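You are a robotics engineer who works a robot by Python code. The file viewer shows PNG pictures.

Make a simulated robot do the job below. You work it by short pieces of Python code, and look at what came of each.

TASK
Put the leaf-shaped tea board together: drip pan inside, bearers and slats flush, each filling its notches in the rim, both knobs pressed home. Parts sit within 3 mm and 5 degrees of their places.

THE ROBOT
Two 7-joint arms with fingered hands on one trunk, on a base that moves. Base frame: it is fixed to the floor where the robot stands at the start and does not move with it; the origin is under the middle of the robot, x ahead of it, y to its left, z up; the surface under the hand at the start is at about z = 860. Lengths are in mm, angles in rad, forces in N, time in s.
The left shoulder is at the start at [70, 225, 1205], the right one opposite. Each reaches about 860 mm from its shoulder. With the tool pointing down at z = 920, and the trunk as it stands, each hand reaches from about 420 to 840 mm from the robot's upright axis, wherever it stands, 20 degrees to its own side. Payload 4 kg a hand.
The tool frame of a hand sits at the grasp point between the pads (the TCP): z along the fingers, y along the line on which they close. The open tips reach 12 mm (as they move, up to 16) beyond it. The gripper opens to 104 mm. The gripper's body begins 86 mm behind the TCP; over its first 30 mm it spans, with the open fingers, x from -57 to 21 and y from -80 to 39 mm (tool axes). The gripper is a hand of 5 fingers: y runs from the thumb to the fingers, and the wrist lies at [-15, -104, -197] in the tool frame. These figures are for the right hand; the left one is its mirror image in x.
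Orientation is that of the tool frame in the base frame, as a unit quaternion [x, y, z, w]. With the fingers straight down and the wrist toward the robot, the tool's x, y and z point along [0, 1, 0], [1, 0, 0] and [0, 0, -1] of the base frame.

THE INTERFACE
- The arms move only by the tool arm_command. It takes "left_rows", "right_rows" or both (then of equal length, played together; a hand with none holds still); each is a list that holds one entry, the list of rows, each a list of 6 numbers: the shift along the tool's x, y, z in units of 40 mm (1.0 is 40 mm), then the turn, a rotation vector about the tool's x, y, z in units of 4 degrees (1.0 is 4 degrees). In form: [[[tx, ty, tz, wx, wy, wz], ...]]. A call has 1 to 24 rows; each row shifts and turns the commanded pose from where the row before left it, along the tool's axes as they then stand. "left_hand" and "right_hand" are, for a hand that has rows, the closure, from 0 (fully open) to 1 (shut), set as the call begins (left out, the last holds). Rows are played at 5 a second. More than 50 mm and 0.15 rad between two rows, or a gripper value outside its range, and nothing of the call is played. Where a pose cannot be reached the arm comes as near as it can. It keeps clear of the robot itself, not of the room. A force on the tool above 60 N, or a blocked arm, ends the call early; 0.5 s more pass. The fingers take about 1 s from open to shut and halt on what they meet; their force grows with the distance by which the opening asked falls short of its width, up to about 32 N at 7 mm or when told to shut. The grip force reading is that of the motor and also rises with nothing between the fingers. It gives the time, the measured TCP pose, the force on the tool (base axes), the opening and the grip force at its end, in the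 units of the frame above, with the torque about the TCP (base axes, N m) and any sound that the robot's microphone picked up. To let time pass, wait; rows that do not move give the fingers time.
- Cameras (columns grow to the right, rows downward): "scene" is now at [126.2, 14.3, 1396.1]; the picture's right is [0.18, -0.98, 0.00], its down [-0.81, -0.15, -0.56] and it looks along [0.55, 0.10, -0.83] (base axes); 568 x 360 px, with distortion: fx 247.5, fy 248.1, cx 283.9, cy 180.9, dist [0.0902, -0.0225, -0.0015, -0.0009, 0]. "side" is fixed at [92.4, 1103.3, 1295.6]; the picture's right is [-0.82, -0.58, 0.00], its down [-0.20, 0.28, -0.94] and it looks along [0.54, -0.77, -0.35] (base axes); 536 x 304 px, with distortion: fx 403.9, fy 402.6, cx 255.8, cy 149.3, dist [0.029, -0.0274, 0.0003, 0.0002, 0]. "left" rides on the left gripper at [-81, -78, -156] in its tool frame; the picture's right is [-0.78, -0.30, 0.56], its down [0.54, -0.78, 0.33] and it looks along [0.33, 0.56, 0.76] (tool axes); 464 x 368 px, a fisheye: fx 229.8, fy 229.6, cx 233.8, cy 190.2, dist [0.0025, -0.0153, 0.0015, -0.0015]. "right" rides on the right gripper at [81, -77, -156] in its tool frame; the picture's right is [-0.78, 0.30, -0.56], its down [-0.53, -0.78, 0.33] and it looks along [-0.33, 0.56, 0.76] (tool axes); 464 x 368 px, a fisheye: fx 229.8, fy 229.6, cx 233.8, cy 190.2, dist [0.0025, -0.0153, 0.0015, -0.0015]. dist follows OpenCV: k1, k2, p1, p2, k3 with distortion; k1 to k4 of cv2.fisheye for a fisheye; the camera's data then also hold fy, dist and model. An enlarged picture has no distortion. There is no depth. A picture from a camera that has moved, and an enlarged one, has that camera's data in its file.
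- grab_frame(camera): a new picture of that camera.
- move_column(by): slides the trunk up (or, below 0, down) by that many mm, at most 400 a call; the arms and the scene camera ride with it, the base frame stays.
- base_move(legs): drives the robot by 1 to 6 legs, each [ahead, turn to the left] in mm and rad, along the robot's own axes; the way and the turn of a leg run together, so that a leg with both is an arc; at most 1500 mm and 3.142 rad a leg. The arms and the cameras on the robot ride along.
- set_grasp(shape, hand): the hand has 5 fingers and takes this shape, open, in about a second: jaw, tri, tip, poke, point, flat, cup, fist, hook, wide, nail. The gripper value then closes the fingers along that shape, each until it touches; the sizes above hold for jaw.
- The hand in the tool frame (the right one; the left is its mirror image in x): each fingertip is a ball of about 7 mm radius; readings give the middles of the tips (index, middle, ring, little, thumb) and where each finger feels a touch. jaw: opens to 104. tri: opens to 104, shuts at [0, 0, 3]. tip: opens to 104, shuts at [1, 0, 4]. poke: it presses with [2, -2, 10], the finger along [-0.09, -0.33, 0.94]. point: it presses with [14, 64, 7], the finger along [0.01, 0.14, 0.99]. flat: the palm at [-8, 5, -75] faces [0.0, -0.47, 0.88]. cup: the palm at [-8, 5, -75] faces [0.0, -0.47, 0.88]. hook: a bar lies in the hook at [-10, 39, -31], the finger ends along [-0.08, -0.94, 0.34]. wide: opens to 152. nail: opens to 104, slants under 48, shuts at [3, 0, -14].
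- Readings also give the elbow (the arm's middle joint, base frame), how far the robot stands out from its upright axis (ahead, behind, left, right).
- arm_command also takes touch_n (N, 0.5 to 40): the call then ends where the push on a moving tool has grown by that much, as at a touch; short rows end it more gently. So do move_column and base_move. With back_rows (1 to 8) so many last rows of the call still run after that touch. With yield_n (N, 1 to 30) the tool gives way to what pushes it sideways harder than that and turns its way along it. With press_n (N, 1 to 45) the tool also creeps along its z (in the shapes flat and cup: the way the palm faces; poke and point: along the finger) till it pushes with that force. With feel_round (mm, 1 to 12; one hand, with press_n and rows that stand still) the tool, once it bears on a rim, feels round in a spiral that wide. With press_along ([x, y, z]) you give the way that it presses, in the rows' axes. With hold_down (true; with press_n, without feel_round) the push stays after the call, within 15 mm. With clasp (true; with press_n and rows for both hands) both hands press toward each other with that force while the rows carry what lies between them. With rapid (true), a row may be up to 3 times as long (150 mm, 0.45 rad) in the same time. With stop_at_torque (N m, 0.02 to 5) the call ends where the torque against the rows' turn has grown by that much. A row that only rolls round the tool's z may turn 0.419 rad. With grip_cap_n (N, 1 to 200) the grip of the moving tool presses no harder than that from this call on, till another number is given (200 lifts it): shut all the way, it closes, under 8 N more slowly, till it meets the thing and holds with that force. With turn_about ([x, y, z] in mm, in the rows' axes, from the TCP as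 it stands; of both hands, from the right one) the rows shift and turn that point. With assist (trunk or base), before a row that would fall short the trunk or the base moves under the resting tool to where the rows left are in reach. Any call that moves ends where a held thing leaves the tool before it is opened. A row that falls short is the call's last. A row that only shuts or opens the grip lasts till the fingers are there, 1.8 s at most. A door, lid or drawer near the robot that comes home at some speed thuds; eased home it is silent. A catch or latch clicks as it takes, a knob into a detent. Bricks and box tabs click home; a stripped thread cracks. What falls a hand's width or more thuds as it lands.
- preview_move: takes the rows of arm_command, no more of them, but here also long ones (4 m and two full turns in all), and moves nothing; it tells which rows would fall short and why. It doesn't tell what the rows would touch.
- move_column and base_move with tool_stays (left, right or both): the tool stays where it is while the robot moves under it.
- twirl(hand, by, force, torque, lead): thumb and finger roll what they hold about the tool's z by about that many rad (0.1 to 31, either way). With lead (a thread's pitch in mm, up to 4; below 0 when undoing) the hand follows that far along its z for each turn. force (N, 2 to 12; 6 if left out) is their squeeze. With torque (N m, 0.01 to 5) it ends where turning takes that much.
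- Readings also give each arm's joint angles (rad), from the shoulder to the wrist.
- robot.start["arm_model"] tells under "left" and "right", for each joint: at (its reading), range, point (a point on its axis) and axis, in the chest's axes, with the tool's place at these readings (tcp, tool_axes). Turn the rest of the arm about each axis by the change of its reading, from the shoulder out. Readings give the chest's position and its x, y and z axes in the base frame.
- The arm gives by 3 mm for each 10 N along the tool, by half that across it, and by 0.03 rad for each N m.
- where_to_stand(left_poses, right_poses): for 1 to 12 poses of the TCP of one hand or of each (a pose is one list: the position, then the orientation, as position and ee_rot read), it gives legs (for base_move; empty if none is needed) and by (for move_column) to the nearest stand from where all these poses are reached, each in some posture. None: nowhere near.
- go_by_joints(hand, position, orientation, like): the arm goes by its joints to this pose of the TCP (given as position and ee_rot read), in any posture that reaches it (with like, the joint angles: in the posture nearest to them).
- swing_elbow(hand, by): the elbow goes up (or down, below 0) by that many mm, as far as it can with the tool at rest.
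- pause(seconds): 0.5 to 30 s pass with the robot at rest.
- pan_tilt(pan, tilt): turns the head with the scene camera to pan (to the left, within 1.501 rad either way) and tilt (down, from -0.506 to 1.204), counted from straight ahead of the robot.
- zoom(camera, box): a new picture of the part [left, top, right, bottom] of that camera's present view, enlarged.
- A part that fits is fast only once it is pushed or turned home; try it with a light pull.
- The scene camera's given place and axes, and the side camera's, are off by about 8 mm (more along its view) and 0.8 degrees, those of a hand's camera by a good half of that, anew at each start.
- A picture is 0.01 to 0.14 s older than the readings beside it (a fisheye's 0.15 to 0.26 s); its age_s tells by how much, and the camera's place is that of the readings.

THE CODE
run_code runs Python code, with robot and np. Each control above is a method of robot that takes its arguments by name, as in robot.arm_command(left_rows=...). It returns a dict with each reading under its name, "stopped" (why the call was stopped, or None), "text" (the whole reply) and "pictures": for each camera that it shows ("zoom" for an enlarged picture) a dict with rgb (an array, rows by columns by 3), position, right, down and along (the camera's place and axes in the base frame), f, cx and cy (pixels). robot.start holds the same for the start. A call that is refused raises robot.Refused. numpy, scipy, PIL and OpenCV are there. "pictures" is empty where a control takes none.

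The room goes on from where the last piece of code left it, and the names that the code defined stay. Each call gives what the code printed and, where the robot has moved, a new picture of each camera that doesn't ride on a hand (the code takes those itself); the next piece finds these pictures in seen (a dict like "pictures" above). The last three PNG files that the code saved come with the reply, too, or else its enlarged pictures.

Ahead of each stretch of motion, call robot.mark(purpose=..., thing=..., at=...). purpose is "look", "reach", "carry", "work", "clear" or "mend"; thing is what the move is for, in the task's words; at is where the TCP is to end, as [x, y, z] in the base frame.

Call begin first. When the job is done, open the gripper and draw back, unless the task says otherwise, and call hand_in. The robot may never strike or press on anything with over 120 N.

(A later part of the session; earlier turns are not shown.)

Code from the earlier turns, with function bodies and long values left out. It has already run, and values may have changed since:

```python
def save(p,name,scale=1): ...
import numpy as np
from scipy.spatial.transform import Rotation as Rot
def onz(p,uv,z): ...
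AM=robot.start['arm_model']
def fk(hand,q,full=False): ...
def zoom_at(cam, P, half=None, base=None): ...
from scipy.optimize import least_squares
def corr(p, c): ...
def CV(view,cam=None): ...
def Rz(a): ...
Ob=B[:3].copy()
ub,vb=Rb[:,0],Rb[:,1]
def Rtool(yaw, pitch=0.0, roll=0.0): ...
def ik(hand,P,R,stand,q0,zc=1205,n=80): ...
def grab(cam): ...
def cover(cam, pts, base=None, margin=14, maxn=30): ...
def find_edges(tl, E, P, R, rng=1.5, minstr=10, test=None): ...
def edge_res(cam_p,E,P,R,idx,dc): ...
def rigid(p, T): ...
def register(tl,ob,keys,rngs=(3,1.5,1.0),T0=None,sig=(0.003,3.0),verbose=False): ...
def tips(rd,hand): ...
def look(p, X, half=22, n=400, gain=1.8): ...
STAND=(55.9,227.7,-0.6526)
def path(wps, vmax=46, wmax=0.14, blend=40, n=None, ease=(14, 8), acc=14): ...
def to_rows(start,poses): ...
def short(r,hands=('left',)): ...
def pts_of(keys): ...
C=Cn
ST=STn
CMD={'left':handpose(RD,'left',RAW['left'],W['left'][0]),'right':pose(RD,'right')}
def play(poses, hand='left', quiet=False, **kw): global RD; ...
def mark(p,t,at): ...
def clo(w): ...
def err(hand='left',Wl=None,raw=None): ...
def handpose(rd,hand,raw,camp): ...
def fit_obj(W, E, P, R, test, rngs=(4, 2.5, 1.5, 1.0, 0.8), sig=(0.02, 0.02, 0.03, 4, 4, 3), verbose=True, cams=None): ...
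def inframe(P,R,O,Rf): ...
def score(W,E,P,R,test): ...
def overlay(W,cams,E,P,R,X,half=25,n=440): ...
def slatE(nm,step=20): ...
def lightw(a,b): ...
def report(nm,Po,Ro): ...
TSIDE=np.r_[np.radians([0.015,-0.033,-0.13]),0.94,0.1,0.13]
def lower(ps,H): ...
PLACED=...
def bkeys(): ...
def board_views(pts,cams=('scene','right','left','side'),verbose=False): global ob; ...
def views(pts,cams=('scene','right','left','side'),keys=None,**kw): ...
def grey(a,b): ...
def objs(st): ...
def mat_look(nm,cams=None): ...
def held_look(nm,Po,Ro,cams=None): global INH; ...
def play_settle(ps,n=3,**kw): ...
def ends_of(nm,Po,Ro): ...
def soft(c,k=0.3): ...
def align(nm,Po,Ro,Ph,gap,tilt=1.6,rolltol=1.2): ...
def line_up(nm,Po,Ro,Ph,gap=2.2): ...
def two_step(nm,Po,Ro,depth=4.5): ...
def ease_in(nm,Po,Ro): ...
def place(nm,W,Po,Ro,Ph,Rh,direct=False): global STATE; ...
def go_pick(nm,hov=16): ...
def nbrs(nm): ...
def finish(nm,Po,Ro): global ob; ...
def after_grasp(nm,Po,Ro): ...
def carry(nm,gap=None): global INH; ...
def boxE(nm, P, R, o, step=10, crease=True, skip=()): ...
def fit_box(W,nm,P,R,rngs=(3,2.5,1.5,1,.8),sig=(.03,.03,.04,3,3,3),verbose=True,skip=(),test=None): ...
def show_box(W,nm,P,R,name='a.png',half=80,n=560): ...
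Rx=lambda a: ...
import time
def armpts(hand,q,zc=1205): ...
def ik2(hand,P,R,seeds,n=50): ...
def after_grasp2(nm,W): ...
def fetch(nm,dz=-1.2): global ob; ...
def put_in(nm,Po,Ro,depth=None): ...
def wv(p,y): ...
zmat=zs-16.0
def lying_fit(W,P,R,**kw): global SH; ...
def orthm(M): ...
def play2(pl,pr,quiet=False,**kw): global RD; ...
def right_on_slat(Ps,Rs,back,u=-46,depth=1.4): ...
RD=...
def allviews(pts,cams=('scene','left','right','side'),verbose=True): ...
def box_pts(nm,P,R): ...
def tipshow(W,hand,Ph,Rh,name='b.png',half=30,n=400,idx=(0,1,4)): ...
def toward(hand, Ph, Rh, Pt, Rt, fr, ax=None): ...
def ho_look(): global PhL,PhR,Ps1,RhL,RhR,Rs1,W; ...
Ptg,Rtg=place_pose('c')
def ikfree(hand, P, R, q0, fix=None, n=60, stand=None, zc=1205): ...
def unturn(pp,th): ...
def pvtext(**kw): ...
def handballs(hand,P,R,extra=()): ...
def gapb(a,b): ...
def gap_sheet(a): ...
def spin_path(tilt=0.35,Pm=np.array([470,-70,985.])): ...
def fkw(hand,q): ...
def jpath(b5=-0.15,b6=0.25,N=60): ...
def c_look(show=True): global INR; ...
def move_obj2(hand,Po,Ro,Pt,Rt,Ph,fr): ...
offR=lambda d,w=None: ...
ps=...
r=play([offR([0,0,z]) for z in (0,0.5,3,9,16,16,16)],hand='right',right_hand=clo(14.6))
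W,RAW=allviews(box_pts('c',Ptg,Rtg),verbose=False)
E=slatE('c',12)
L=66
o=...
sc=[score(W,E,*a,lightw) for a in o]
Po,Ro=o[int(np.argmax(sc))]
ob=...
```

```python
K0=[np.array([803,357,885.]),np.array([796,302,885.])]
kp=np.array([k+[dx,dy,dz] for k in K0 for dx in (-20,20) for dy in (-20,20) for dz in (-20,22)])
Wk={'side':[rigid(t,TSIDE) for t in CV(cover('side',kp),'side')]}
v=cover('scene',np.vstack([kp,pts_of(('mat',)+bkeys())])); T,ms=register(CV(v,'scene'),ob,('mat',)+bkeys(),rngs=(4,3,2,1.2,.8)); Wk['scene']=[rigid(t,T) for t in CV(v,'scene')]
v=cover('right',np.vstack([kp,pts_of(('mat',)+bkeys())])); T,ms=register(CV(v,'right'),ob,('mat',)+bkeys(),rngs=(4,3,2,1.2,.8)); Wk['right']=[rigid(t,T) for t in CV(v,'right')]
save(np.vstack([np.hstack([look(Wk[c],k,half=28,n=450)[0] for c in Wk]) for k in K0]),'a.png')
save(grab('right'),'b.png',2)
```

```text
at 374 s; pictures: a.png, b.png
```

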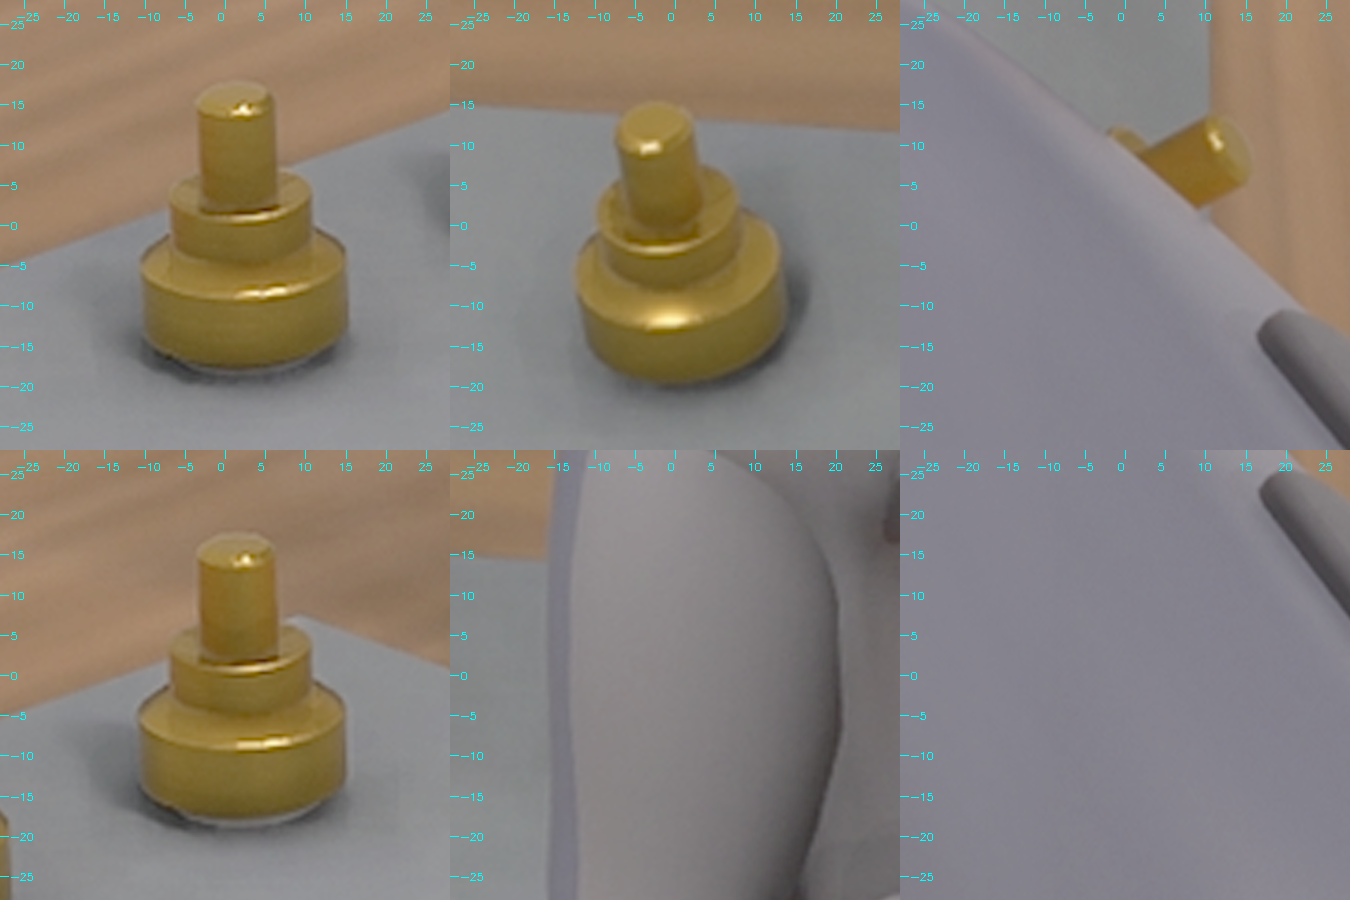

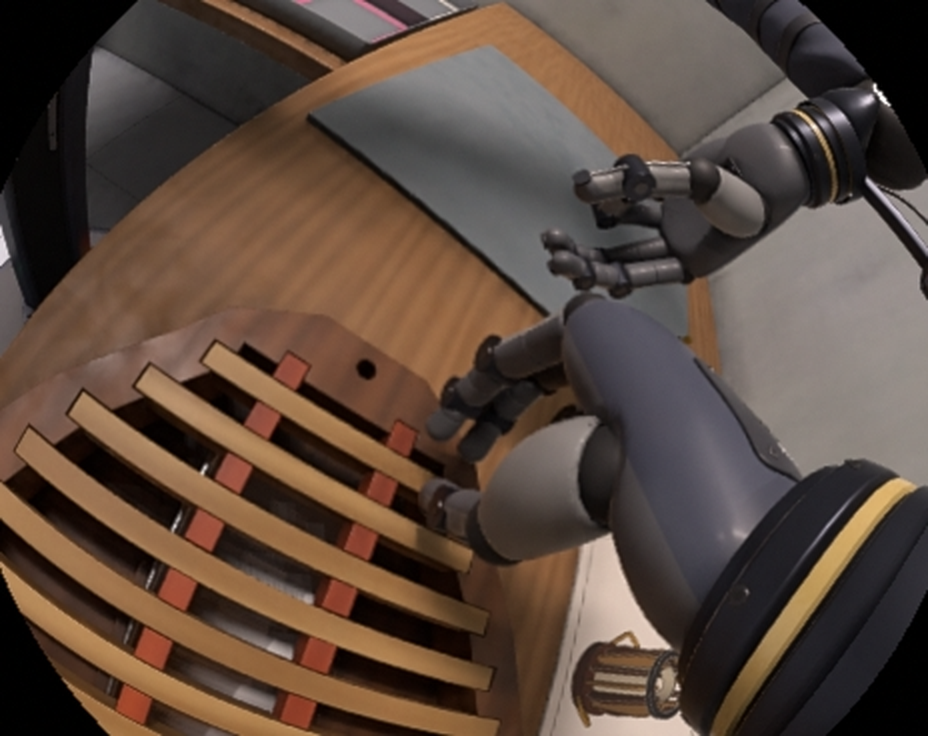

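```python
KD=dict(rh=13.,rn=9.,rp=5.,z1=12.,z2=20.,z3=34.)
def gold(a,b): return a[2]<0.56*a[1] and a[1]>0.66*a[0] and a[0]>35 and not (b[2]<0.5*b[1] and b[1]>0.7*b[0])
def knobE(P,R,o,D=None):
    # origin: middle of the head's face, z toward the peg; silhouettes as seen from o
    D=D or KD; c=(o-P)@R; E=[]; ph=np.arctan2(c[1],c[0]); rho=np.hypot(c[0],c[1])
    for r,z0,z1 in ((D['rh'],0,D['z1']),(D['rn'],D['z1'],D['z2']),(D['rp'],D['z2'],D['z3'])):
        for s in (1,-1):
            a=ph+s*np.arccos(min(r/max(rho,r+1),1)); n=np.array([np.cos(a),np.sin(a),0])
            for z in np.linspace(z0+2.6,z1-2.6,max(2,int((z1-z0)/3.4))): E.append([r*n+[0,0,z],[0,0,1],n,1.4])
    up=c[2]>17
    for r,z,side,k in ((D['rh']-.3,0.3,1 if up else -1,9),(D['rp']-.3,D['z3']-.3,-1 if up else 1,5),(D['rh']-.3,D['z1']-.3,-1 if up else 1,9),(D['rn']-.3,D['z2']-.3,-1 if up else 1,7)):
        for da in np.linspace(-1.1,1.1,k):
            a=ph+da+(0 if side>0 else np.pi); n=np.array([np.cos(a),np.sin(a),0]); m=(r+0.0)*n+[0,0,z]
            d=(c-m)/np.linalg.norm(c-m); t=np.array([-n[1],n[0],0]); N=np.cross(d,t); N/=np.linalg.norm(N); N*=np.sign(N@(n*0.3+np.array([0,0,-1 if z<1 else 1])))
            E.append([m,t,N,0.12*r])
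    return [np.array([e[k] for e in E],float) for k in range(4)]
def fit_knob(W,P,R,rngs=(4,3,2,1.2,.8),sig=(.1,.1,3,3,3),verbose=True,piv=17.):
    sig=np.array(sig,float); P0,R0=P,R; x=np.zeros(5); c0=P+R[:,2]*piv
    def ps(x):
        Rn=R0@Rot.from_rotvec([x[0],x[1],0]).as_matrix(); return c0+R0@x[2:]-Rn[:,2]*piv,Rn
    for rg_ in rngs:
        Es={c:knobE(*ps(x),W[c][0]['position']) for c in W}
        ms={c:find_edges(W[c],Es[c],*ps(x),rg_,test=gold,minstr=8) for c in W}; cs=[c for c in W if len(ms[c][0])]
        f=lambda x:np.concatenate([edge_res(W[c][0],Es[c],*ps(x),ms[c][0],ms[c][1])/0.15 for c in cs]+[x/sig*.5])
        s=least_squares(f,x,loss='cauchy',f_scale=1.5 if rg_<2 else 4,x_scale=[.02]*2+[1]*3); x=s.x
    st={c:(len(ms[c][0]),int((abs(rr:=edge_res(W[c][0],Es[c],*ps(x),ms[c][0],ms[c][1]))<.35).sum()),round(float(np.median(rr)),2)) for c in cs}
    if verbose: print('  fit',st,'cost %.1f'%s.cost)
    return (*ps(x),sum(v[1] for v in st.values()))
def show_knob(W,P,R,name='a.png',half=28,n=400):
    im=np.hstack([overlay(W,[c],knobE(P,R,W[c][0]['position']),P,R,[P+R[:,2]*17],half=half,n=n) for c in W])
    if name: save(im,name)
    return im
W2={c:Wk[c] for c in ('side','scene')}
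KA,RA,n_=fit_knob(W2,np.array([803,357,zmat]),np.eye(3),sig=(.002,.002,4,4,2)); print(KA,zmat)
KB,RB,n_=fit_knob({'side':Wk['side']},np.array([796,302,KA[2]]),np.eye(3),sig=(.002,.002,4,4,.02)); print(KB)
save(np.hstack([show_knob(W2,KA,RA,None,n=450),show_knob({'side':Wk['side']},KB,RB,None,n=450)]),'a.png')
sc_=corr(grab('scene'),C['scene']); print('table back edge',onz(sc_,[[285,81],[120,78]],zmat-3).round(0),'front edge',onz(sc_,[[250,263]],zmat-3).round(0))
```

```text
fit {'side': (26, 16, -0.05), 'scene': (27, 17, -0.18)} cost 59.4
[800.43 357.01 869.8 ] 868.7961825559496
  fit {'side': (25, 14, -0.15)} cost 31.4
[793.36 302.24 869.79]
table back edge [[943. 176. 866.]
 [955. 729. 866.]] front edge [[323. 264. 866.]]
at 374 s; pictures: a.png
```

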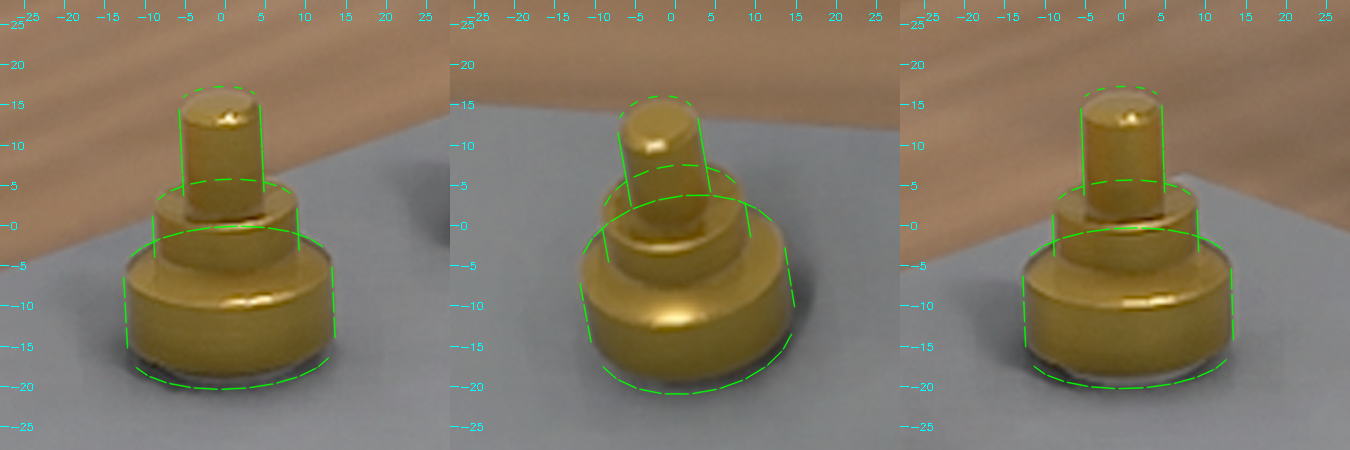

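```python
def track(hand,poses,q,n=12):
    ms=[]; els=[]
    for P_,R_ in poses:
        q,e_,m,el=ik(hand,P_,R_,STAND,q,n=n+10); ms.append(m.min() if e_<3 else -1); els.append(el)
    return q,min(ms),np.array(els)
def ho_poses(X,psi,el=0,rl=0,rr=0):
    RL=Rtool(np.radians(psi),-np.pi/2+np.radians(el),0)
    if RL[:,2]@[-np.sin(np.radians(psi)),np.cos(np.radians(psi)),0]>0: RL=Rtool(np.radians(psi),np.pi/2-np.radians(el),0)
    RR=RL@Rot.from_rotvec([0,np.pi,0]).as_matrix(); a=RL[:,2]; X=np.array(X,float)
    return (X-30.8*a,RL@Rz(np.radians(rl))),(X-1.5*a,RR@Rz(np.radians(rr)))
H1=Ob+204.9*vb; H2=Ob-204.9*vb
qL=np.array(RD['left_joint angles']); qR=np.array(RD['right_joint angles'])
pick={}
for yw in (-40,-20,0,15):
    pp=(KB*[1,1,0]+[0,0,zmat+31],Rtool(np.radians(yw),0,-0.03)); q,m,els=track('left',path([CMD['left'],pp])[::2]+[pp],qL); pick[yw]=(pp,q); print('pick',yw,q.round(2),round(m,2),els[-1].round(0))
resu=[]; t0=time.time()
for X in ([560,170,990],[600,170,990],[580,110,1000],[540,60,1000]):
  for psi in (-30,-15,0,15):
    for el in (0,20):
        L_,R_=ho_poses(X,psi,el)
        q1,m1,e1=track('left',path([pick[0][0],L_])[::3]+[L_],pick[0][1]); q2,m2,e2=track('right',path([CMD['right'],R_])[::3]+[R_],qR)
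        resu.append((min(m1,m2),X,psi,el,round(m1,2),round(m2,2),q1.round(2),q2.round(2),e1[-1].round(0),e2[-1].round(0)))
for r_ in sorted(resu,key=lambda t:-t[0])[:16]: print(*r_[1:])
print(time.time()-t0); print(ho_poses([560,170,990],0)[0][1].round(2))
```

```text
pick -40 [ 1.08  1.42 -1.35  1.56  1.41 -0.63  0.15] 0.52 [ 494.  583. 1177.]
pick -20 [ 1.12  1.41 -1.4   1.66  0.97 -0.78  0.83] 0.52 [ 497.  579. 1177.]
pick 0 [ 1.18  1.34 -1.46  1.7   0.78 -1.04  1.29] 0.52 [ 510.  563. 1172.]
pick 15 [ 1.22  1.27 -1.48  1.69  0.74 -1.25  1.54] 0.5 [ 523.  544. 1167.]
[540, 60, 1000] -30 0 0.41 0.26 [-0.15  0.7   0.01  1.97  2.02 -0.57  0.29] [ 0.61  0.34 -1.09  1.75  0.38 -0.17  1.89] [362. 544. 952.] [  69. -181.  950.]
[540, 60, 1000] -30 20 0.39 0.26 [ 1.11  1.43 -1.57  2.12  1.07  0.07  1.55] [ 0.48  0.24 -1.05  1.56  0.44  0.23  1.89] [ 492.  584. 1175.] [  65. -139.  922.]
[560, 170, 990] -15 0 0.43 0.25 [ 0.8   1.61 -1.7   2.08  1.27  0.78  1.41] [ 0.85  0.15 -1.41  1.52  0.51  0.01  1.93] [ 452.  624. 1197.] [ 154. -170.  991.]
[600, 170, 990] -15 0 0.55 0.23 [ 0.58  1.57 -1.41  1.96  1.2   0.74  1.56] [ 0.95  0.06 -1.48  1.34  0.55  0.1   1.98] [ 459.  618. 1191.] [ 189. -158. 1015.]
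[540, 60, 1000] -15 20 0.19 0.25 [ 0.09  1.34 -0.54  2.32 -0.11 -0.37  2.63] [ 0.86  0.31 -1.45  1.4   0.59  0.52  2.11] [ 461.  602. 1121.] [ 118. -207.  997.]
[560, 170, 990] -15 20 0.16 0.21 [ 1.89  1.88 -2.4   2.26  0.85  0.06  1.64] [ 0.7   0.06 -1.35  1.33  0.49  0.38  2.  ] [ 378.  665. 1163.] [ 145. -126.  954.]
[600, 170, 990] -15 20 0.39 0.1 [ 0.98  1.71 -1.58  2.13  1.25  0.27  1.4 ] [ 0.78 -0.04 -1.39  1.12  0.49  0.46  2.07] [ 430.  639. 1220.] [ 181. -110.  974.]
[540, 60, 1000] 0 20 0.04 0.05 [ 0.13  1.23 -0.66  2.47 -0.27 -0.83  2.71] [ 1.11  0.22 -1.76  1.16  0.6   0.85  2.38] [ 459.  588. 1086.] [ 172. -212. 1055.]
[560, 170, 990] -30 0 -1 0.26 [ 2.82  2.57 -2.57  1.89  2.09 -0.99  0.22] [ 0.45  0.04 -1.07  1.66  0.12 -0.28  1.87] [307. 557. 943.] [ 99. -82. 912.]
[560, 170, 990] -30 20 -1 0.25 [ 2.22  1.84 -2.57  2.05  2.73 -0.41 -0.26] [ 0.34 -0.05 -1.02  1.45  0.28  0.18  1.77] [ 401.  651. 1144.] [ 89. -41. 899.]
[560, 170, 990] 0 0 -1 0.21 [ 2.33  2.47 -2.57  2.3   0.24  0.06  2.01] [ 1.19  0.09 -1.77  1.3   0.51  0.42  2.27] [ 244.  638. 1020.] [ 211. -187. 1078.]
[560, 170, 990] 0 20 -1 -1 [ 2.11  2.06 -2.57  2.44 -0.22 -0.34  2.61] [ 0.99  0.01 -1.68  1.11  0.56  0.7   2.29] [ 335.  670. 1116.] [ 201. -148. 1021.]
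[560, 170, 990] 15 0 -1 0.06 [ 0.85  1.49 -1.95  2.37 -1.18 -1.28  3.  ] [ 1.28 -0.07 -1.92  0.97  0.36  0.83  2.54] [ 469.  607. 1171.] [ 248. -151. 1105.]
[560, 170, 990] 15 20 -1 -1 [ 1.24  1.64 -2.09  2.51 -0.66 -1.06  3.  ] [ 1.08 -0.15 -1.82  0.76  0.44  1.06  2.6 ] [ 442.  631. 1197.] [ 241. -112. 1049.]
[600, 170, 990] -30 0 -1 0.26 [ 0.72  1.51 -1.41  1.53  2.86 -0.98 -0.87] [ 0.54 -0.04 -1.08  1.5   0.15 -0.22  1.88] [ 471.  606. 1176.] [134. -78. 928.]
[600, 170, 990] -30 20 -1 0.23 [ 2.27  1.72 -2.57  1.91  2.86 -0.45 -0.44] [ 0.45 -0.12 -1.04  1.27  0.34  0.24  1.78] [ 432.  636. 1167.] [129. -40. 916.]
11.896223068237305
[[ 0.  1.  0.]
 [ 0.  0. -1.]
 [-1.  0. -0.]]
at 374 s; pictures: none, as the robot has not moved
```

```python
Rs_ST=Rz(STAND[2]); O_ST=np.array([STAND[0],STAND[1],1205.])
def track2(hand,A,B,q,steps=8):
    rg=np.array(AM[hand]['range']); mid=rg.mean(1); hw=(rg[:,1]-rg[:,0])/2; q=np.array(q,float); w=Rot.from_matrix(B[1]@A[1].T).as_rotvec(); mm=9; m6=9; ez=9e9
    for k in range(1,steps+1):
        t=k/steps; Pl=Rs_ST.T@(A[0]+(B[0]-A[0])*t-O_ST); Rl=Rs_ST.T@Rot.from_rotvec(w*t).as_matrix()@A[1]
        for it in range(4 if k<steps else 7):
            p,r,pts,ax=fk(hand,q,True); e=np.r_[(Pl-p)/300,Rot.from_matrix(Rl@r.T).as_rotvec()]
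            J=np.vstack([np.cross(ax,p-pts).T/300,ax.T]); Ji=J.T@np.linalg.inv(J@J.T+1e-3*np.eye(6))
            dq=Ji@e+(np.eye(7)-Ji@J)@(-((q-mid)/hw)**7*0.3*(it<2)); q=q+dq*min(1,0.5/np.abs(dq).max())
        if np.linalg.norm(e)>0.05: return q,-1,0,0
        mm=min(mm,np.minimum(q-rg[:,0],rg[:,1]-q).min()); m6=min(m6,abs(q[5])); ez=min(ez,pts[3][2]+1205)
    return q,mm,m6,ez
ang=lambda A,B:np.degrees(Rot.from_matrix(A[1]@B[1].T).magnitude())
t0=time.time(); tab={}
for X in ((520,170,985),(580,140,990),(520,60,1000)):
  for psi in (-75,-55,-35,-15):
    for el in (0,20):
        bl=[]; br=[]
        for rl in (-90,-60,-30,0,30,60,90):
            L_,R_=ho_poses(X,psi,el,rl,rl)
            if (lambda a:(a[0][:,2]-a[1]).min())(handballs('left',*L_))>905:
                for yw in (-20,15):
                    q,mm,m6,ez=track2('left',pick[yw][0],L_,pick[yw][1])
                    if mm>0.25 and m6>0.4 and ez>1000: bl.append((round(ang(pick[yw][0],L_)),rl,yw,round(mm,2),round(m6,2),int(ez),q.round(2)))
            if (lambda a:(a[0][:,2]-a[1]).min())(handballs('right',*R_))>920:
                q,mm,m6,ez=track2('right',CMD['right'],R_,qR)
                if mm>0.2 and m6>0.4 and ez>960: br.append((round(ang(CMD['right'],R_)),rl,round(mm,2),round(m6,2),int(ez),q.round(2)))
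        tab[X,psi,el]=(bl,br)
        if bl and br: print(X,psi,el,'\n   L',*min(bl,key=lambda t:t[0]),[b[1:3] for b in bl],'\n   R',*min(br,key=lambda t:t[0]),[b[1] for b in br])
        else: print(X,psi,el,len(bl),len(br))
print(time.time()-t0)
```

```text
(520, 170, 985) -75 0 4 0
(520, 170, 985) -75 20 6 0
(520, 170, 985) -55 0 
   L 92 -60 15 0.32 1.08 1171 [ 0.98  1.43 -1.34  1.74  2.54 -1.08  0.84] [(-90, -20), (-90, 15), (-60, -20), (-60, 15)] 
   R 145 90 0.27 0.66 1157 [ 1.5   0.09 -1.88  1.93 -2.59  0.66  1.12] [90]
(520, 170, 985) -55 20 6 0
(520, 170, 985) -35 0 
   L 98 -90 15 0.43 1.04 1173 [ 1.02  1.53 -1.37  1.89  2.44 -1.04  1.55] [(-90, -20), (-90, 15)] 
   R 158 90 0.32 0.49 1142 [ 1.39  0.18 -1.74  1.77 -1.8   0.49  0.01] [90]
(520, 170, 985) -35 20 4 0
(520, 170, 985) -15 0 
   L 106 -90 15 0.36 0.64 1173 [ 1.06  1.72 -1.52  2.16  2.41 -0.64  1.73] [(-90, -20), (-90, 15)] 
   R 171 90 0.33 0.92 1067 [ 1.13  0.12 -1.37  1.51 -1.39  0.96 -0.82] [90]
(520, 170, 985) -15 20 0 0
(580, 140, 990) -75 0 
   L 92 -60 -20 0.37 0.92 1121 [ 1.11  0.98 -1.22  1.14  2.36 -1.64  0.73] [(-60, -20), (-60, 15), (-30, -20), (-30, 15)] 
   R 132 90 0.22 0.84 1162 [ 1.62 -0.09 -1.95  1.76 -2.64  0.84  1.53] [90]
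(580, 140, 990) -75 20 7 0
(580, 140, 990) -55 0 
   L 92 -60 15 0.4 1.19 1141 [ 0.98  1.24 -1.2   1.47  2.47 -1.23  0.9 ] [(-90, -20), (-90, 15), (-60, -20), (-60, 15)] 
   R 145 90 0.28 0.51 1157 [ 1.5   0.08 -1.84  1.71 -2.33  0.51  0.83] [90]
(580, 140, 990) -55 20 6 0
(580, 140, 990) -35 0 
   L 92 -60 15 0.3 0.77 1173 [ 0.95  1.48 -1.32  1.8   2.56 -0.77  1.01] [(-90, -20), (-90, 15), (-60, -20), (-60, 15)] 
   R 158 90 0.3 0.65 1109 [ 1.28  0.13 -1.54  1.51 -1.56  0.65 -0.39] [90]
(580, 140, 990) -35 20 6 0
(580, 140, 990) -15 0 
   L 106 -90 15 0.48 0.74 1172 [ 1.    1.56 -1.35  1.95  2.39 -0.74  1.81] [(-90, -20), (-90, 15)] 
   R 171 90 0.31 1.0 1076 [ 1.15 -0.   -1.28  1.18 -1.31  1.09 -1.02] [90]
(580, 140, 990) -15 20 
   L 77 -60 15 0.3 0.68 1173 [ 1.13  1.61 -1.35  2.21  1.53 -0.68  2.2 ] [(-90, -20), (-90, 15), (-60, -20), (-60, 15)] 
   R 173 90 0.36 0.72 1019 [ 0.95 -0.02 -1.11  1.08 -1.13  1.07 -1.34] [90]
(520, 60, 1000) -75 0 6 0
(520, 60, 1000) -75 20 8 0
(520, 60, 1000) -55 0 
   L 92 -60 15 0.53 1.03 1127 [ 0.98  1.15 -1.19  1.69  2.33 -1.03  1.14] [(-90, -20), (-90, 15), (-60, -20), (-60, 15)] 
   R 145 90 0.32 0.51 1158 [ 1.5   0.4  -1.82  1.95 -2.28  0.51  0.68] [90]
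(520, 60, 1000) -55 20 6 0
(520, 60, 1000) -35 0 
   L 92 -60 15 0.51 0.57 1158 [ 0.96  1.35 -1.28  2.    2.21 -0.57  1.43] [(-90, -20), (-90, 15), (-60, -20), (-60, 15)] 
   R 158 90 0.34 0.71 1108 [ 1.25  0.42 -1.48  1.74 -1.49  0.71 -0.48] [90]
(520, 60, 1000) -35 20 6 0
(520, 60, 1000) -15 0 
   L 106 -90 15 0.37 0.59 1169 [ 1.    1.4  -1.3   2.14  1.97 -0.59  2.32] [(-90, -20), (-90, 15)] 
   R 171 90 0.35 1.04 1071 [ 1.12  0.28 -1.23  1.44 -1.27  1.15 -1.02] [90]
(520, 60, 1000) -15 20 0 1
14.118009090423584
at 374 s; pictures: none, as the robot has not moved
```

```python
for X,psi,el in (((560,150,990),-35,0),((560,130,990),-35,10),((560,130,990),-25,10)):
  for rr in (75,90):
    L_,R_=ho_poses(X,psi,el,-65,rr); Rb=(R_[0]-35*R_[1][:,2],R_[1])
    q,mm,m6,ez=track2('right',CMD['right'],Rb,qR,steps=12); print(X,psi,el,rr,'R',round(ang(CMD['right'],R_)),q.round(2),round(mm,2),round(m6,2),int(ez),'low',int((lambda a:(a[0][:,2]-a[1]).min())(handballs('right',*Rb))))
    for Hn,H_ in (('H1',H1),('H2',H2)):
        o=[]
        for yw in (-70,-50,-30,-10,10,30):
            I_=(H_+[0,0,40],Rtool(np.radians(yw),0,0)); q2,mm,m6,ez=track2('right',Rb,I_,q,steps=10); o.append((yw,round(ang(Rb,I_)),round(mm,2),round(m6,2),int(ez)))
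        print('    ',Hn,[tuple(float(v) for v in t) for t in o])
  for yw in (-20,0,15):
    q,mm,m6,ez=track2('left',pick[yw][0],L_,pick[yw][1]); print('    L',yw,round(ang(pick[yw][0],L_)),q.round(2),round(mm,2),round(m6,2),int(ez),'low',int((lambda a:(a[0][:,2]-a[1]).min())(handballs('left',*L_))))
```

```text
(560, 150, 990) -35 0 75 R 168 [ 1.5   0.24 -1.86  1.77 -2.04  0.36  0.08] 0.29 0.36 1153 low 939
     H1 [(-70.0, 97.0, -0.05, 0.43, 1216.0), (-50.0, 104.0, 0.04, 0.39, 1218.0), (-30.0, 114.0, 0.13, 0.36, 1220.0), (-10.0, 126.0, 0.23, 0.31, 1221.0), (10.0, 139.0, 0.34, 0.25, 1223.0), (30.0, 152.0, 0.43, 0.2, 1204.0)]
     H2 [(-70.0, 97.0, 0.48, 0.33, 1238.0), (-50.0, 104.0, 0.51, 0.29, 1241.0), (-30.0, 114.0, 0.5, 0.25, 1234.0), (-10.0, 126.0, 0.24, 0.21, 1208.0), (10.0, 139.0, -0.43, 0.18, 1162.0), (30.0, 152.0, -0.96, 0.21, 1121.0)]
(560, 150, 990) -35 0 90 R 158 [ 1.29  0.26 -1.58  1.69 -1.6   0.62 -0.31] 0.3 0.62 1114 low 941
     H1 [(-70.0, 102.0, -0.03, 0.75, 1138.0), (-50.0, 112.0, 0.06, 0.74, 1136.0), (-30.0, 123.0, 0.17, 0.73, 1133.0), (-10.0, 135.0, 0.29, 0.72, 1129.0), (10.0, 149.0, 0.4, 0.7, 1124.0), (30.0, 162.0, 0.47, 0.69, 1118.0)]
     H2 [(-70.0, 102.0, 0.61, 0.77, 1138.0), (-50.0, 112.0, 0.68, 0.76, 1136.0), (-30.0, 123.0, 0.71, 0.75, 1133.0), (-10.0, 135.0, 0.21, 0.74, 1129.0), (10.0, 149.0, -0.42, 0.73, 1125.0), (30.0, 162.0, -0.96, 0.72, 1118.0)]
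    L -20 101 [ 0.95  1.52 -1.33  1.86  2.53 -0.79  1.1 ] 0.33 0.79 1179 low 935
    L 0 95 [ 0.98  1.52 -1.36  1.86  2.53 -0.79  1.1 ] 0.33 0.79 1177 low 935
    L 15 92 [ 0.99  1.52 -1.37  1.86  2.53 -0.79  1.1 ] 0.33 0.79 1174 low 935
(560, 130, 990) -35 10 75 R 170 [ 1.45  0.29 -1.93  1.74 -2.33  0.1   0.31] 0.3 0.1 1148 low 920
     H1 [(-70.0, 106.0, -0.87, 0.06, 1225.0), (-50.0, 112.0, -0.63, 0.02, 1226.0), (-30.0, 121.0, -0.63, 0.03, 1225.0), (-10.0, 131.0, -0.39, 0.0, 1222.0), (10.0, 143.0, -0.07, 0.03, 1217.0), (30.0, 155.0, 0.07, 0.02, 1212.0)]
     H2 [(-70.0, 106.0, -0.83, 0.06, 1258.0), (-50.0, 112.0, -0.75, 0.09, 1257.0), (-30.0, 121.0, -0.53, 0.06, 1254.0), (-10.0, 131.0, -0.35, 0.15, 1250.0), (10.0, 143.0, -0.24, 0.18, 1244.0), (30.0, 155.0, -0.16, 0.22, 1237.0)]
(560, 130, 990) -35 10 90 R 160 [ 1.19  0.33 -1.56  1.65 -1.38  0.47 -0.64] 0.31 0.43 1085 low 926
     H1 [(-70.0, 110.0, -0.04, 0.57, 1120.0), (-50.0, 119.0, 0.06, 0.58, 1113.0), (-30.0, 129.0, 0.17, 0.59, 1106.0), (-10.0, 140.0, 0.29, 0.6, 1099.0), (10.0, 152.0, 0.4, 0.61, 1090.0), (30.0, 164.0, 0.46, 0.61, 1081.0)]
     H2 [(-70.0, 110.0, 0.61, 0.65, 1112.0), (-50.0, 119.0, 0.69, 0.66, 1106.0), (-30.0, 129.0, 0.77, 0.66, 1101.0), (-10.0, 140.0, 0.21, 0.67, 1094.0), (10.0, 152.0, -0.42, 0.68, 1087.0), (30.0, 164.0, -0.96, 0.69, 1078.0)]
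    L -20 93 [ 1.05  1.48 -1.3   1.94  2.17 -0.81  1.46] 0.58 0.81 1178 low 950
    L 0 86 [ 1.07  1.48 -1.32  1.94  2.17 -0.81  1.46] 0.58 0.81 1176 low 950
    L 15 83 [ 1.07  1.48 -1.32  1.94  2.17 -0.81  1.46] 0.58 0.81 1173 low 950
(560, 130, 990) -25 10 75 R 176 [ 1.16  0.31 -1.53  1.58 -1.26  0.49 -1.07] 0.31 0.37 1079 low 920
     H1 [(-70.0, 103.0, -0.04, 0.53, 1122.0), (-50.0, 109.0, 0.05, 0.55, 1114.0), (-30.0, 116.0, 0.17, 0.57, 1106.0), (-10.0, 126.0, 0.29, 0.58, 1097.0), (10.0, 137.0, 0.4, 0.6, 1088.0), (30.0, 148.0, 0.47, 0.62, 1078.0)]
     H2 [(-70.0, 103.0, 0.59, 0.62, 1111.0), (-50.0, 109.0, 0.67, 0.63, 1105.0), (-30.0, 116.0, 0.76, 0.65, 1098.0), (-10.0, 126.0, 0.21, 0.67, 1091.0), (10.0, 137.0, -0.43, 0.69, 1083.0), (30.0, 148.0, -0.96, 0.71, 1074.0)]
(560, 130, 990) -25 10 90 R 166 [ 1.03  0.25 -1.29  1.47 -1.28  0.83 -0.97] 0.32 0.72 1042 low 926
     H1 [(-70.0, 107.0, -0.03, 0.89, 1073.0), (-50.0, 114.0, 0.07, 0.9, 1070.0), (-30.0, 123.0, 0.19, 0.91, 1066.0), (-10.0, 134.0, 0.31, 0.92, 1061.0), (10.0, 145.0, 0.42, 0.93, 1056.0), (30.0, 158.0, 0.43, 0.92, 1050.0)]
     H2 [(-70.0, 107.0, 0.64, 0.96, 1073.0), (-50.0, 114.0, 0.69, 0.97, 1070.0), (-30.0, 123.0, 0.68, 0.98, 1067.0), (-10.0, 134.0, 0.19, 0.89, 1063.0), (10.0, 145.0, -0.43, 0.97, 1058.0), (30.0, 158.0, -0.96, 1.01, 1053.0)]
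    L -20 98 [ 1.05  1.57 -1.34  2.08  2.03 -0.63  1.7 ] 0.44 0.63 1179 low 950
    L 0 89 [ 1.07  1.57 -1.37  2.08  2.03 -0.63  1.7 ] 0.44 0.63 1176 low 950
    L 15 85 [ 1.07  1.57 -1.37  2.08  2.03 -0.63  1.7 ] 0.44 0.63 1173 low 950
at 374 s; pictures: none, as the robot has not moved
```

```python
HOL,HOR=ho_poses((560,140,992),-35,4,-65,90)
def back(pp,d): return (pp[0]-d*pp[1][:,2],pp[1])
RgK=Rtool(0.,0,-0.03); zk0=zmat+0.4
def kpick(K,h=0): return (np.r_[K[:2],zk0+30.8+h],RgK)
P,R=CMD['left']
pl=path([(P,R),(P+[70,80,-5],Rtool(np.radians(18),0,np.radians(38))),kpick(KB,62),kpick(KB,22)],blend=[60,30],ease=(14,6),vmax=48,acc=14)
P,R=CMD['right']; Rw=back(HOR,40)
w=Rot.from_matrix(Rw[1]@R.T).as_rotvec(); Rmid=lambda t:Rot.from_rotvec(w*t).as_matrix()@R
pr=path([(P,R),(P+[-5,-10,38],Rmid(0.06)),(np.array([535,60,1000.]),Rmid(.55)),Rw],blend=[25,60],ease=(16,12),vmax=46,wmax=0.146,acc=16)
n_=max(len(pl),len(pr)); print(len(pl),len(pr))
pl=path([CMD['left'],(CMD['left'][0]+[70,80,-5],Rtool(np.radians(18),0,np.radians(38))),kpick(KB,62),kpick(KB,22)],blend=[60,30],ease=(14,6),vmax=48,acc=14,n=n_-4); pl+=[pl[-1]]*(n_-len(pl))
def checks(pl,pr,xl=(),xr=()):
    A=[handballs('left',*p_,xl) for p_ in pl]; B=[handballs('right',*p_,xr) for p_ in pr]
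    print('gap hands',[int(gapb(a,b)) for a,b in zip(A,B)]); print('sheet',int(min(map(gap_sheet,A))),int(min(map(gap_sheet,B))),[int(gap_sheet(a)) for a in A[:5]])
    print('low L',[int((a[0][:,2]-a[1]).min()) for a in A]); print('low R',[int((a[0][:,2]-a[1]).min()) for a in B])
checks(pl,pr)
print(pvtext(left_rows=[to_rows(CMD['left'],pl)],right_rows=[to_rows(CMD['right'],pr)]))
I2=(H2+[0,0,20],Rtool(np.radians(-50),0,0)); I1=(H1+[0,0,20],Rtool(np.radians(0),0,0)); up=lambda pp,h:(pp[0]+[0,0,h],pp[1])
cyc=pr[2::3]+[Rw,HOR,back(HOR,30),up(I2,50),I2,up(I2,50),Rw,HOR,back(HOR,30),up(I1,50),I1]
print(pvtext(right_rows=[to_rows(CMD['right'],cyc)]))
cyc=pl[2::3]+[kpick(KB),kpick(KB,60),HOL,back(HOL,50),kpick(KA,60),kpick(KA),kpick(KA,60),HOL]
print(pvtext(left_rows=[to_rows(CMD['left'],cyc)]))
checks([HOL],[HOR])
```

```text
13 22
gap hands [58, 70, 88, 108, 124, 138, 152, 168, 184, 203, 214, 222, 220, 217, 208, 200, 192, 188, 185, 182, 181, 180]
sheet 28 95 [28, 31, 36, 42, 49]
low L [957, 958, 960, 963, 964, 962, 960, 958, 955, 952, 950, 947, 944, 941, 933, 915, 902, 898, 898, 898, 898, 898]
low R [921, 941, 951, 954, 957, 960, 963, 966, 969, 972, 971, 968, 964, 959, 954, 950, 947, 944, 941, 939, 938, 938]
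['every row is in reach']
['every row is in reach']
['every row is in reach']
gap hands [-16]
sheet 92 124 [92]
low L [945]
low R [941]
at 374 s; pictures: scene, side
```

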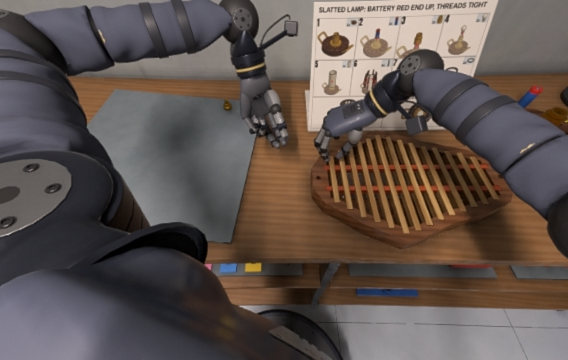

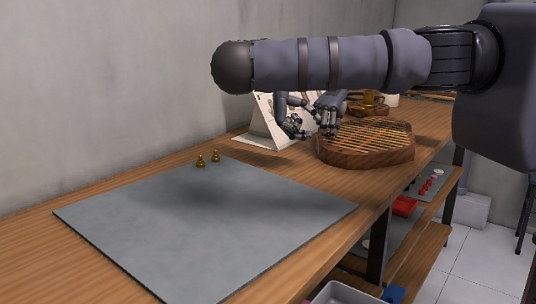

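```python
CMD['left']=(CMD['left'][0]+[2.5,2,0.3],CMD['left'][1])
mark('reach','knob',kpick(KB)[0])
r=play2(pl+[pl[-1]]*2,pr+[pr[-1]]*2,left_hand=clo(21),right_hand=clo(37))
save(grab('left'),'a.png',2); save(zoom_at('side',KB+[0,0,35],half=30),'b.png',2); save(grab('right'),'c.png',2)
```

```text
t 378.7 left P [794.8 302.2 920.7] yaw 0.00 z [0.025, -0.006, -1.0] F [0.2, -0.4, -0.4] T [0.0, -0.01, -0.05] w 20.4 g 0.0 q [1.295, 1.361, -1.529, 1.717, 0.831, -1.058, 1.262]
t 378.7 right P [538.8 110.1 989.2] yaw 54.23 z [0.567, 0.821, 0.067] F [-0.4, -0.4, 0.7] T [-0.05, 0.01, 0.01] w 36.4 g 0.1 q [1.204, 0.304, -1.515, 1.677, -1.553, 0.607, -0.452]
    ['left_mean force: [-0.11, -0.01, 0.6]', 'right_mean force: [0.04, -0.11, 0.06]', "left joints allow a turn about the tool's z of: [2.443, -2.618]", "right joints allow a turn about the tool's z of: [5.061, -0.873]"]
at 379 s; pictures: scene, side, a.png, b.png, c.png
```

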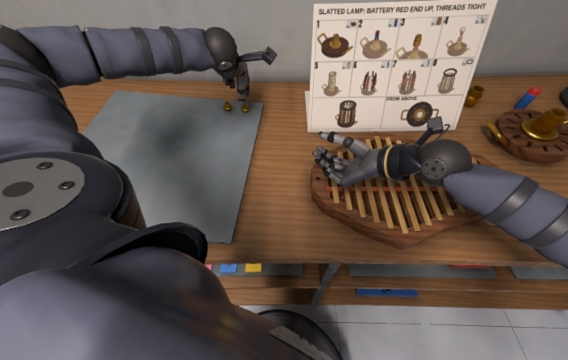

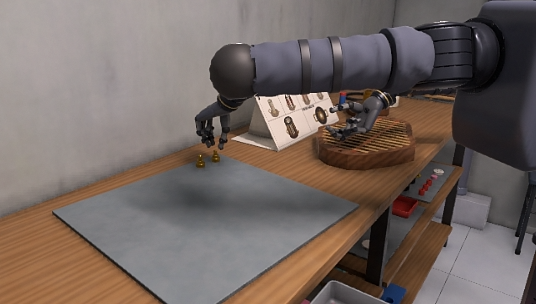

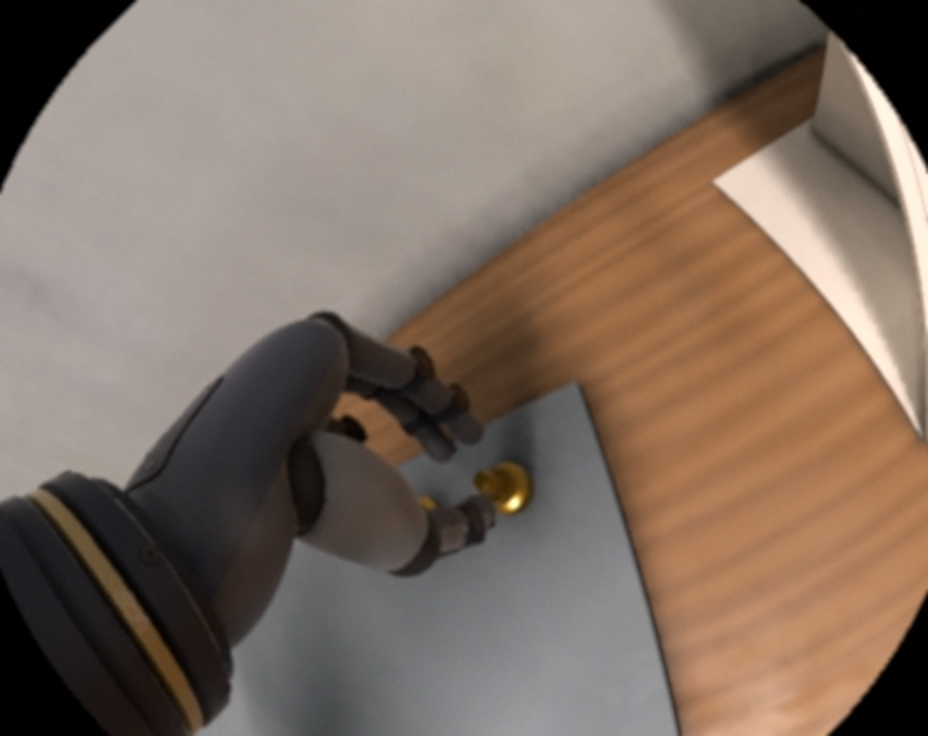

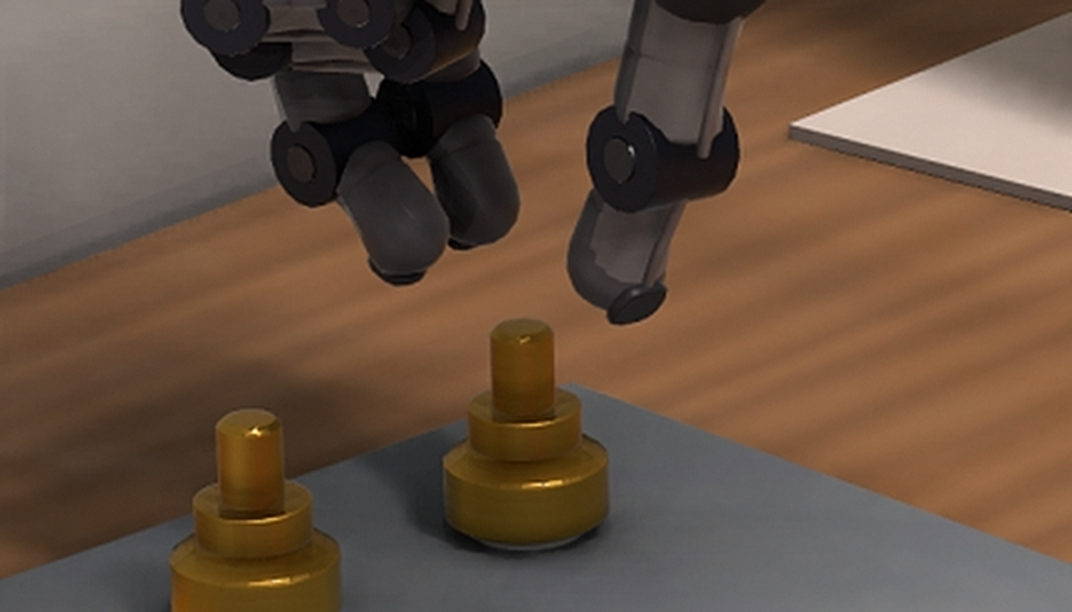

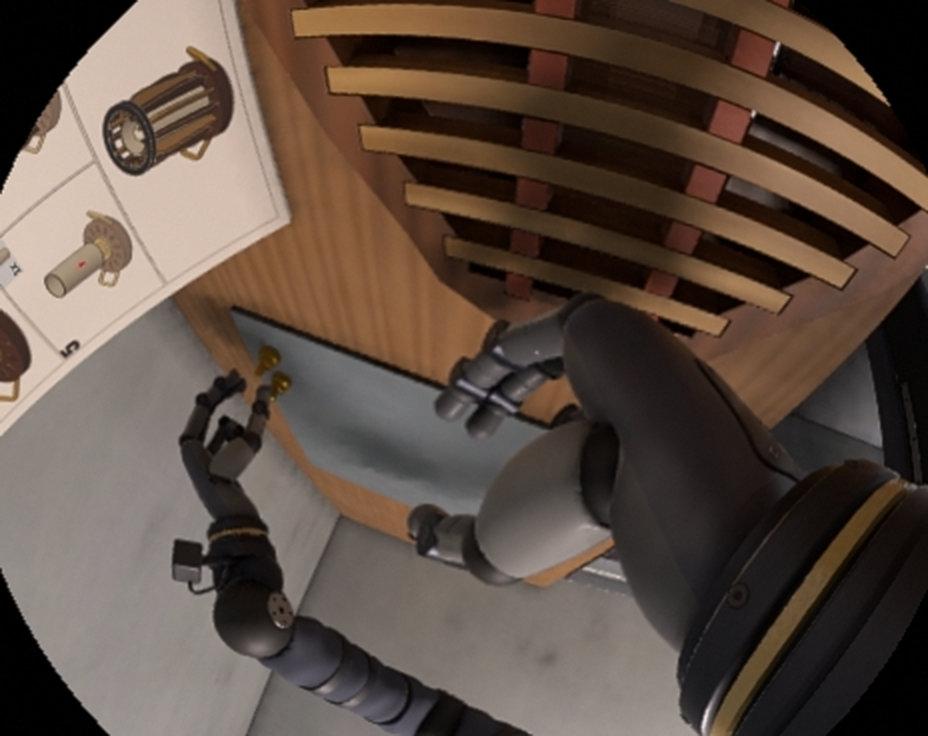

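```python
def shiftW(v,d): return [rigid(t,np.r_[0,0,0,d]) for t in v]
def knob_views(K,hand='left',cams=('side','scene','left','right')):
    # every camera is shifted across its view so that the standing knob lies at K
    pts=np.vstack([K+np.array([[dx,dy,dz] for dx in (-22,22) for dy in (-22,22) for dz in (-3,36)]),tips(RD,hand)[[0,1,4]]+[0,0,14],tips(RD,hand)[[0,1,4]]]); W={}
    for c in cams:
        v=CV(cover(c,pts),c)
        if not v: continue
        if c=='side': v=[rigid(t,TSIDE) for t in v]
        o=[]
        for d in ([0,0,0],[3,0,0],[-3,0,0],[0,3,0],[0,-3,0]):
            try: o.append(fit_knob({c:v},K+d,np.eye(3),sig=(.002,.002,4,4,.02),verbose=False))
            except Exception as e: pass
        if not o: continue
        Q,_,n=max(o,key=lambda t:t[2]); r_=(K-v[0]['position']); r_/=np.linalg.norm(r_); d=K-Q
        if c!='left': d=d-r_*(d@r_)
        print(c,n,d); W[c]=shiftW(v,d)
    return W
KB=np.r_[KB[:2],zk0]; KA=np.r_[KA[:2],zk0]
W=knob_views(KB); Ph,Rh=handpose(RD,'left',None,W['left'][0]); err('left',W['left']); print('hand vs knob',Ph-KB)
tipshow(W,'left',Ph,Rh,'b.png'); show_knob(W,KB,np.eye(3))
```

```text
side 15 [0.52 0.4  0.12]
scene 13 [-0.59 -0.89 -0.89]
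left 21 [-1.98 -1.27 -0.05]
right 12 [0.11 0.67 1.53]
read-cmd [ 1.44 -0.04 -1.3 ] [-0.32  0.26 -0.  ]  cam-cmd [-1.19 -2.69 -1.81] [-0.35  0.2   0.17]
hand vs knob [-1.19 -2.69 50.99]
at 379 s; pictures: b.png, a.png
```

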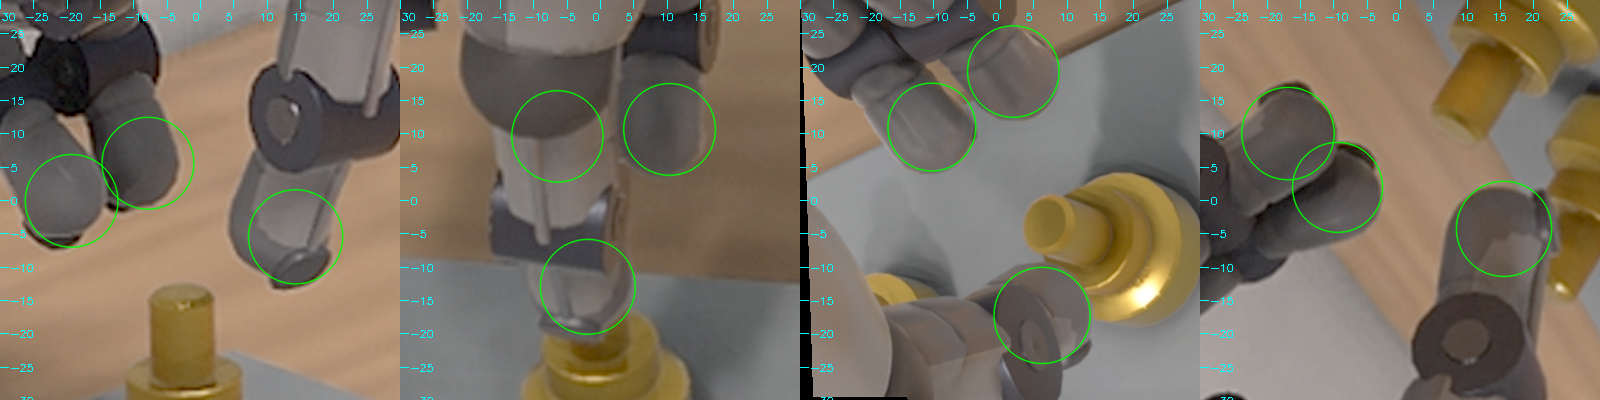

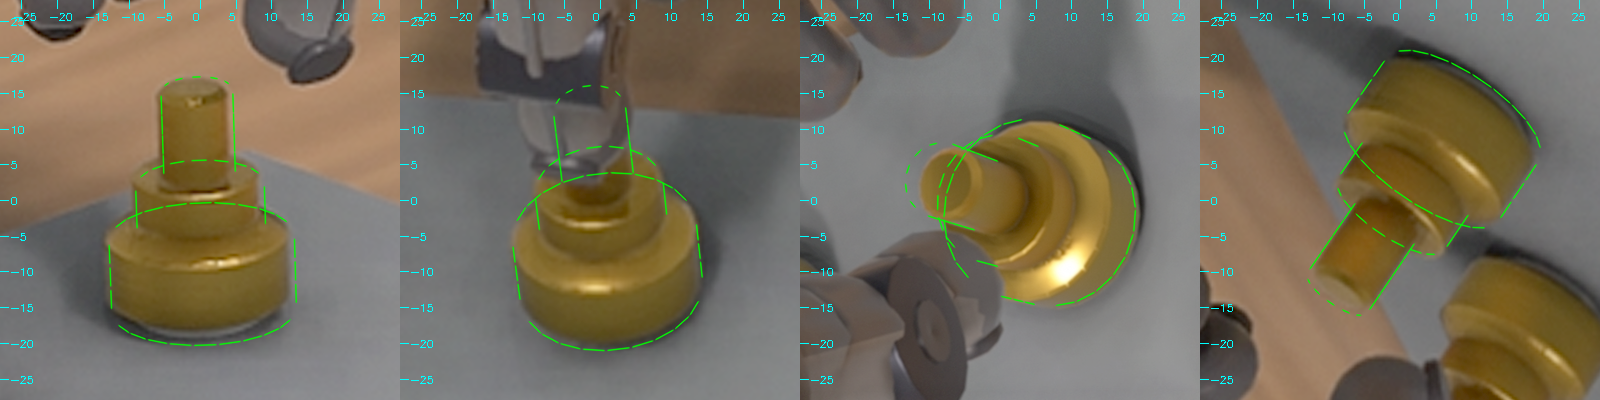

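```python
for z1,z2,z3 in ((12,20,34),(10,18,32),(10,18,31),(9,17,31),(9,17,30),(10,17,31),(8,16,30)):
    KD.update(z1=z1,z2=z2,z3=z3); tot=[]
    for c in W:
        o=[fit_knob({c:W[c]},KB+[0,0,34-z3]+d,np.eye(3),sig=(.002,.002,4,4,.02),verbose=False) for d in ([0,0,0],[1,1,0],[-1,-1,0])]; tot.append(max(t[2] for t in o))
    print(z1,z2,z3,tot,sum(tot))
save(np.hstack([look(W[c],KB+[0,0,17],half=22,n=530)[0] for c in ('side','left','right')]),'a.png')
```

```text
12 20 34 [15, 13, 21, 16] 65
10 18 32 [15, 13, 18, 21] 67
10 18 31 [24, 14, 16, 21] 75
9 17 31 [21, 12, 17, 16] 66
9 17 30 [17, 11, 17, 17] 62
10 17 31 [24, 12, 17, 18] 71
8 16 30 [14, 12, 19, 14] 59
at 379 s; pictures: a.png
```

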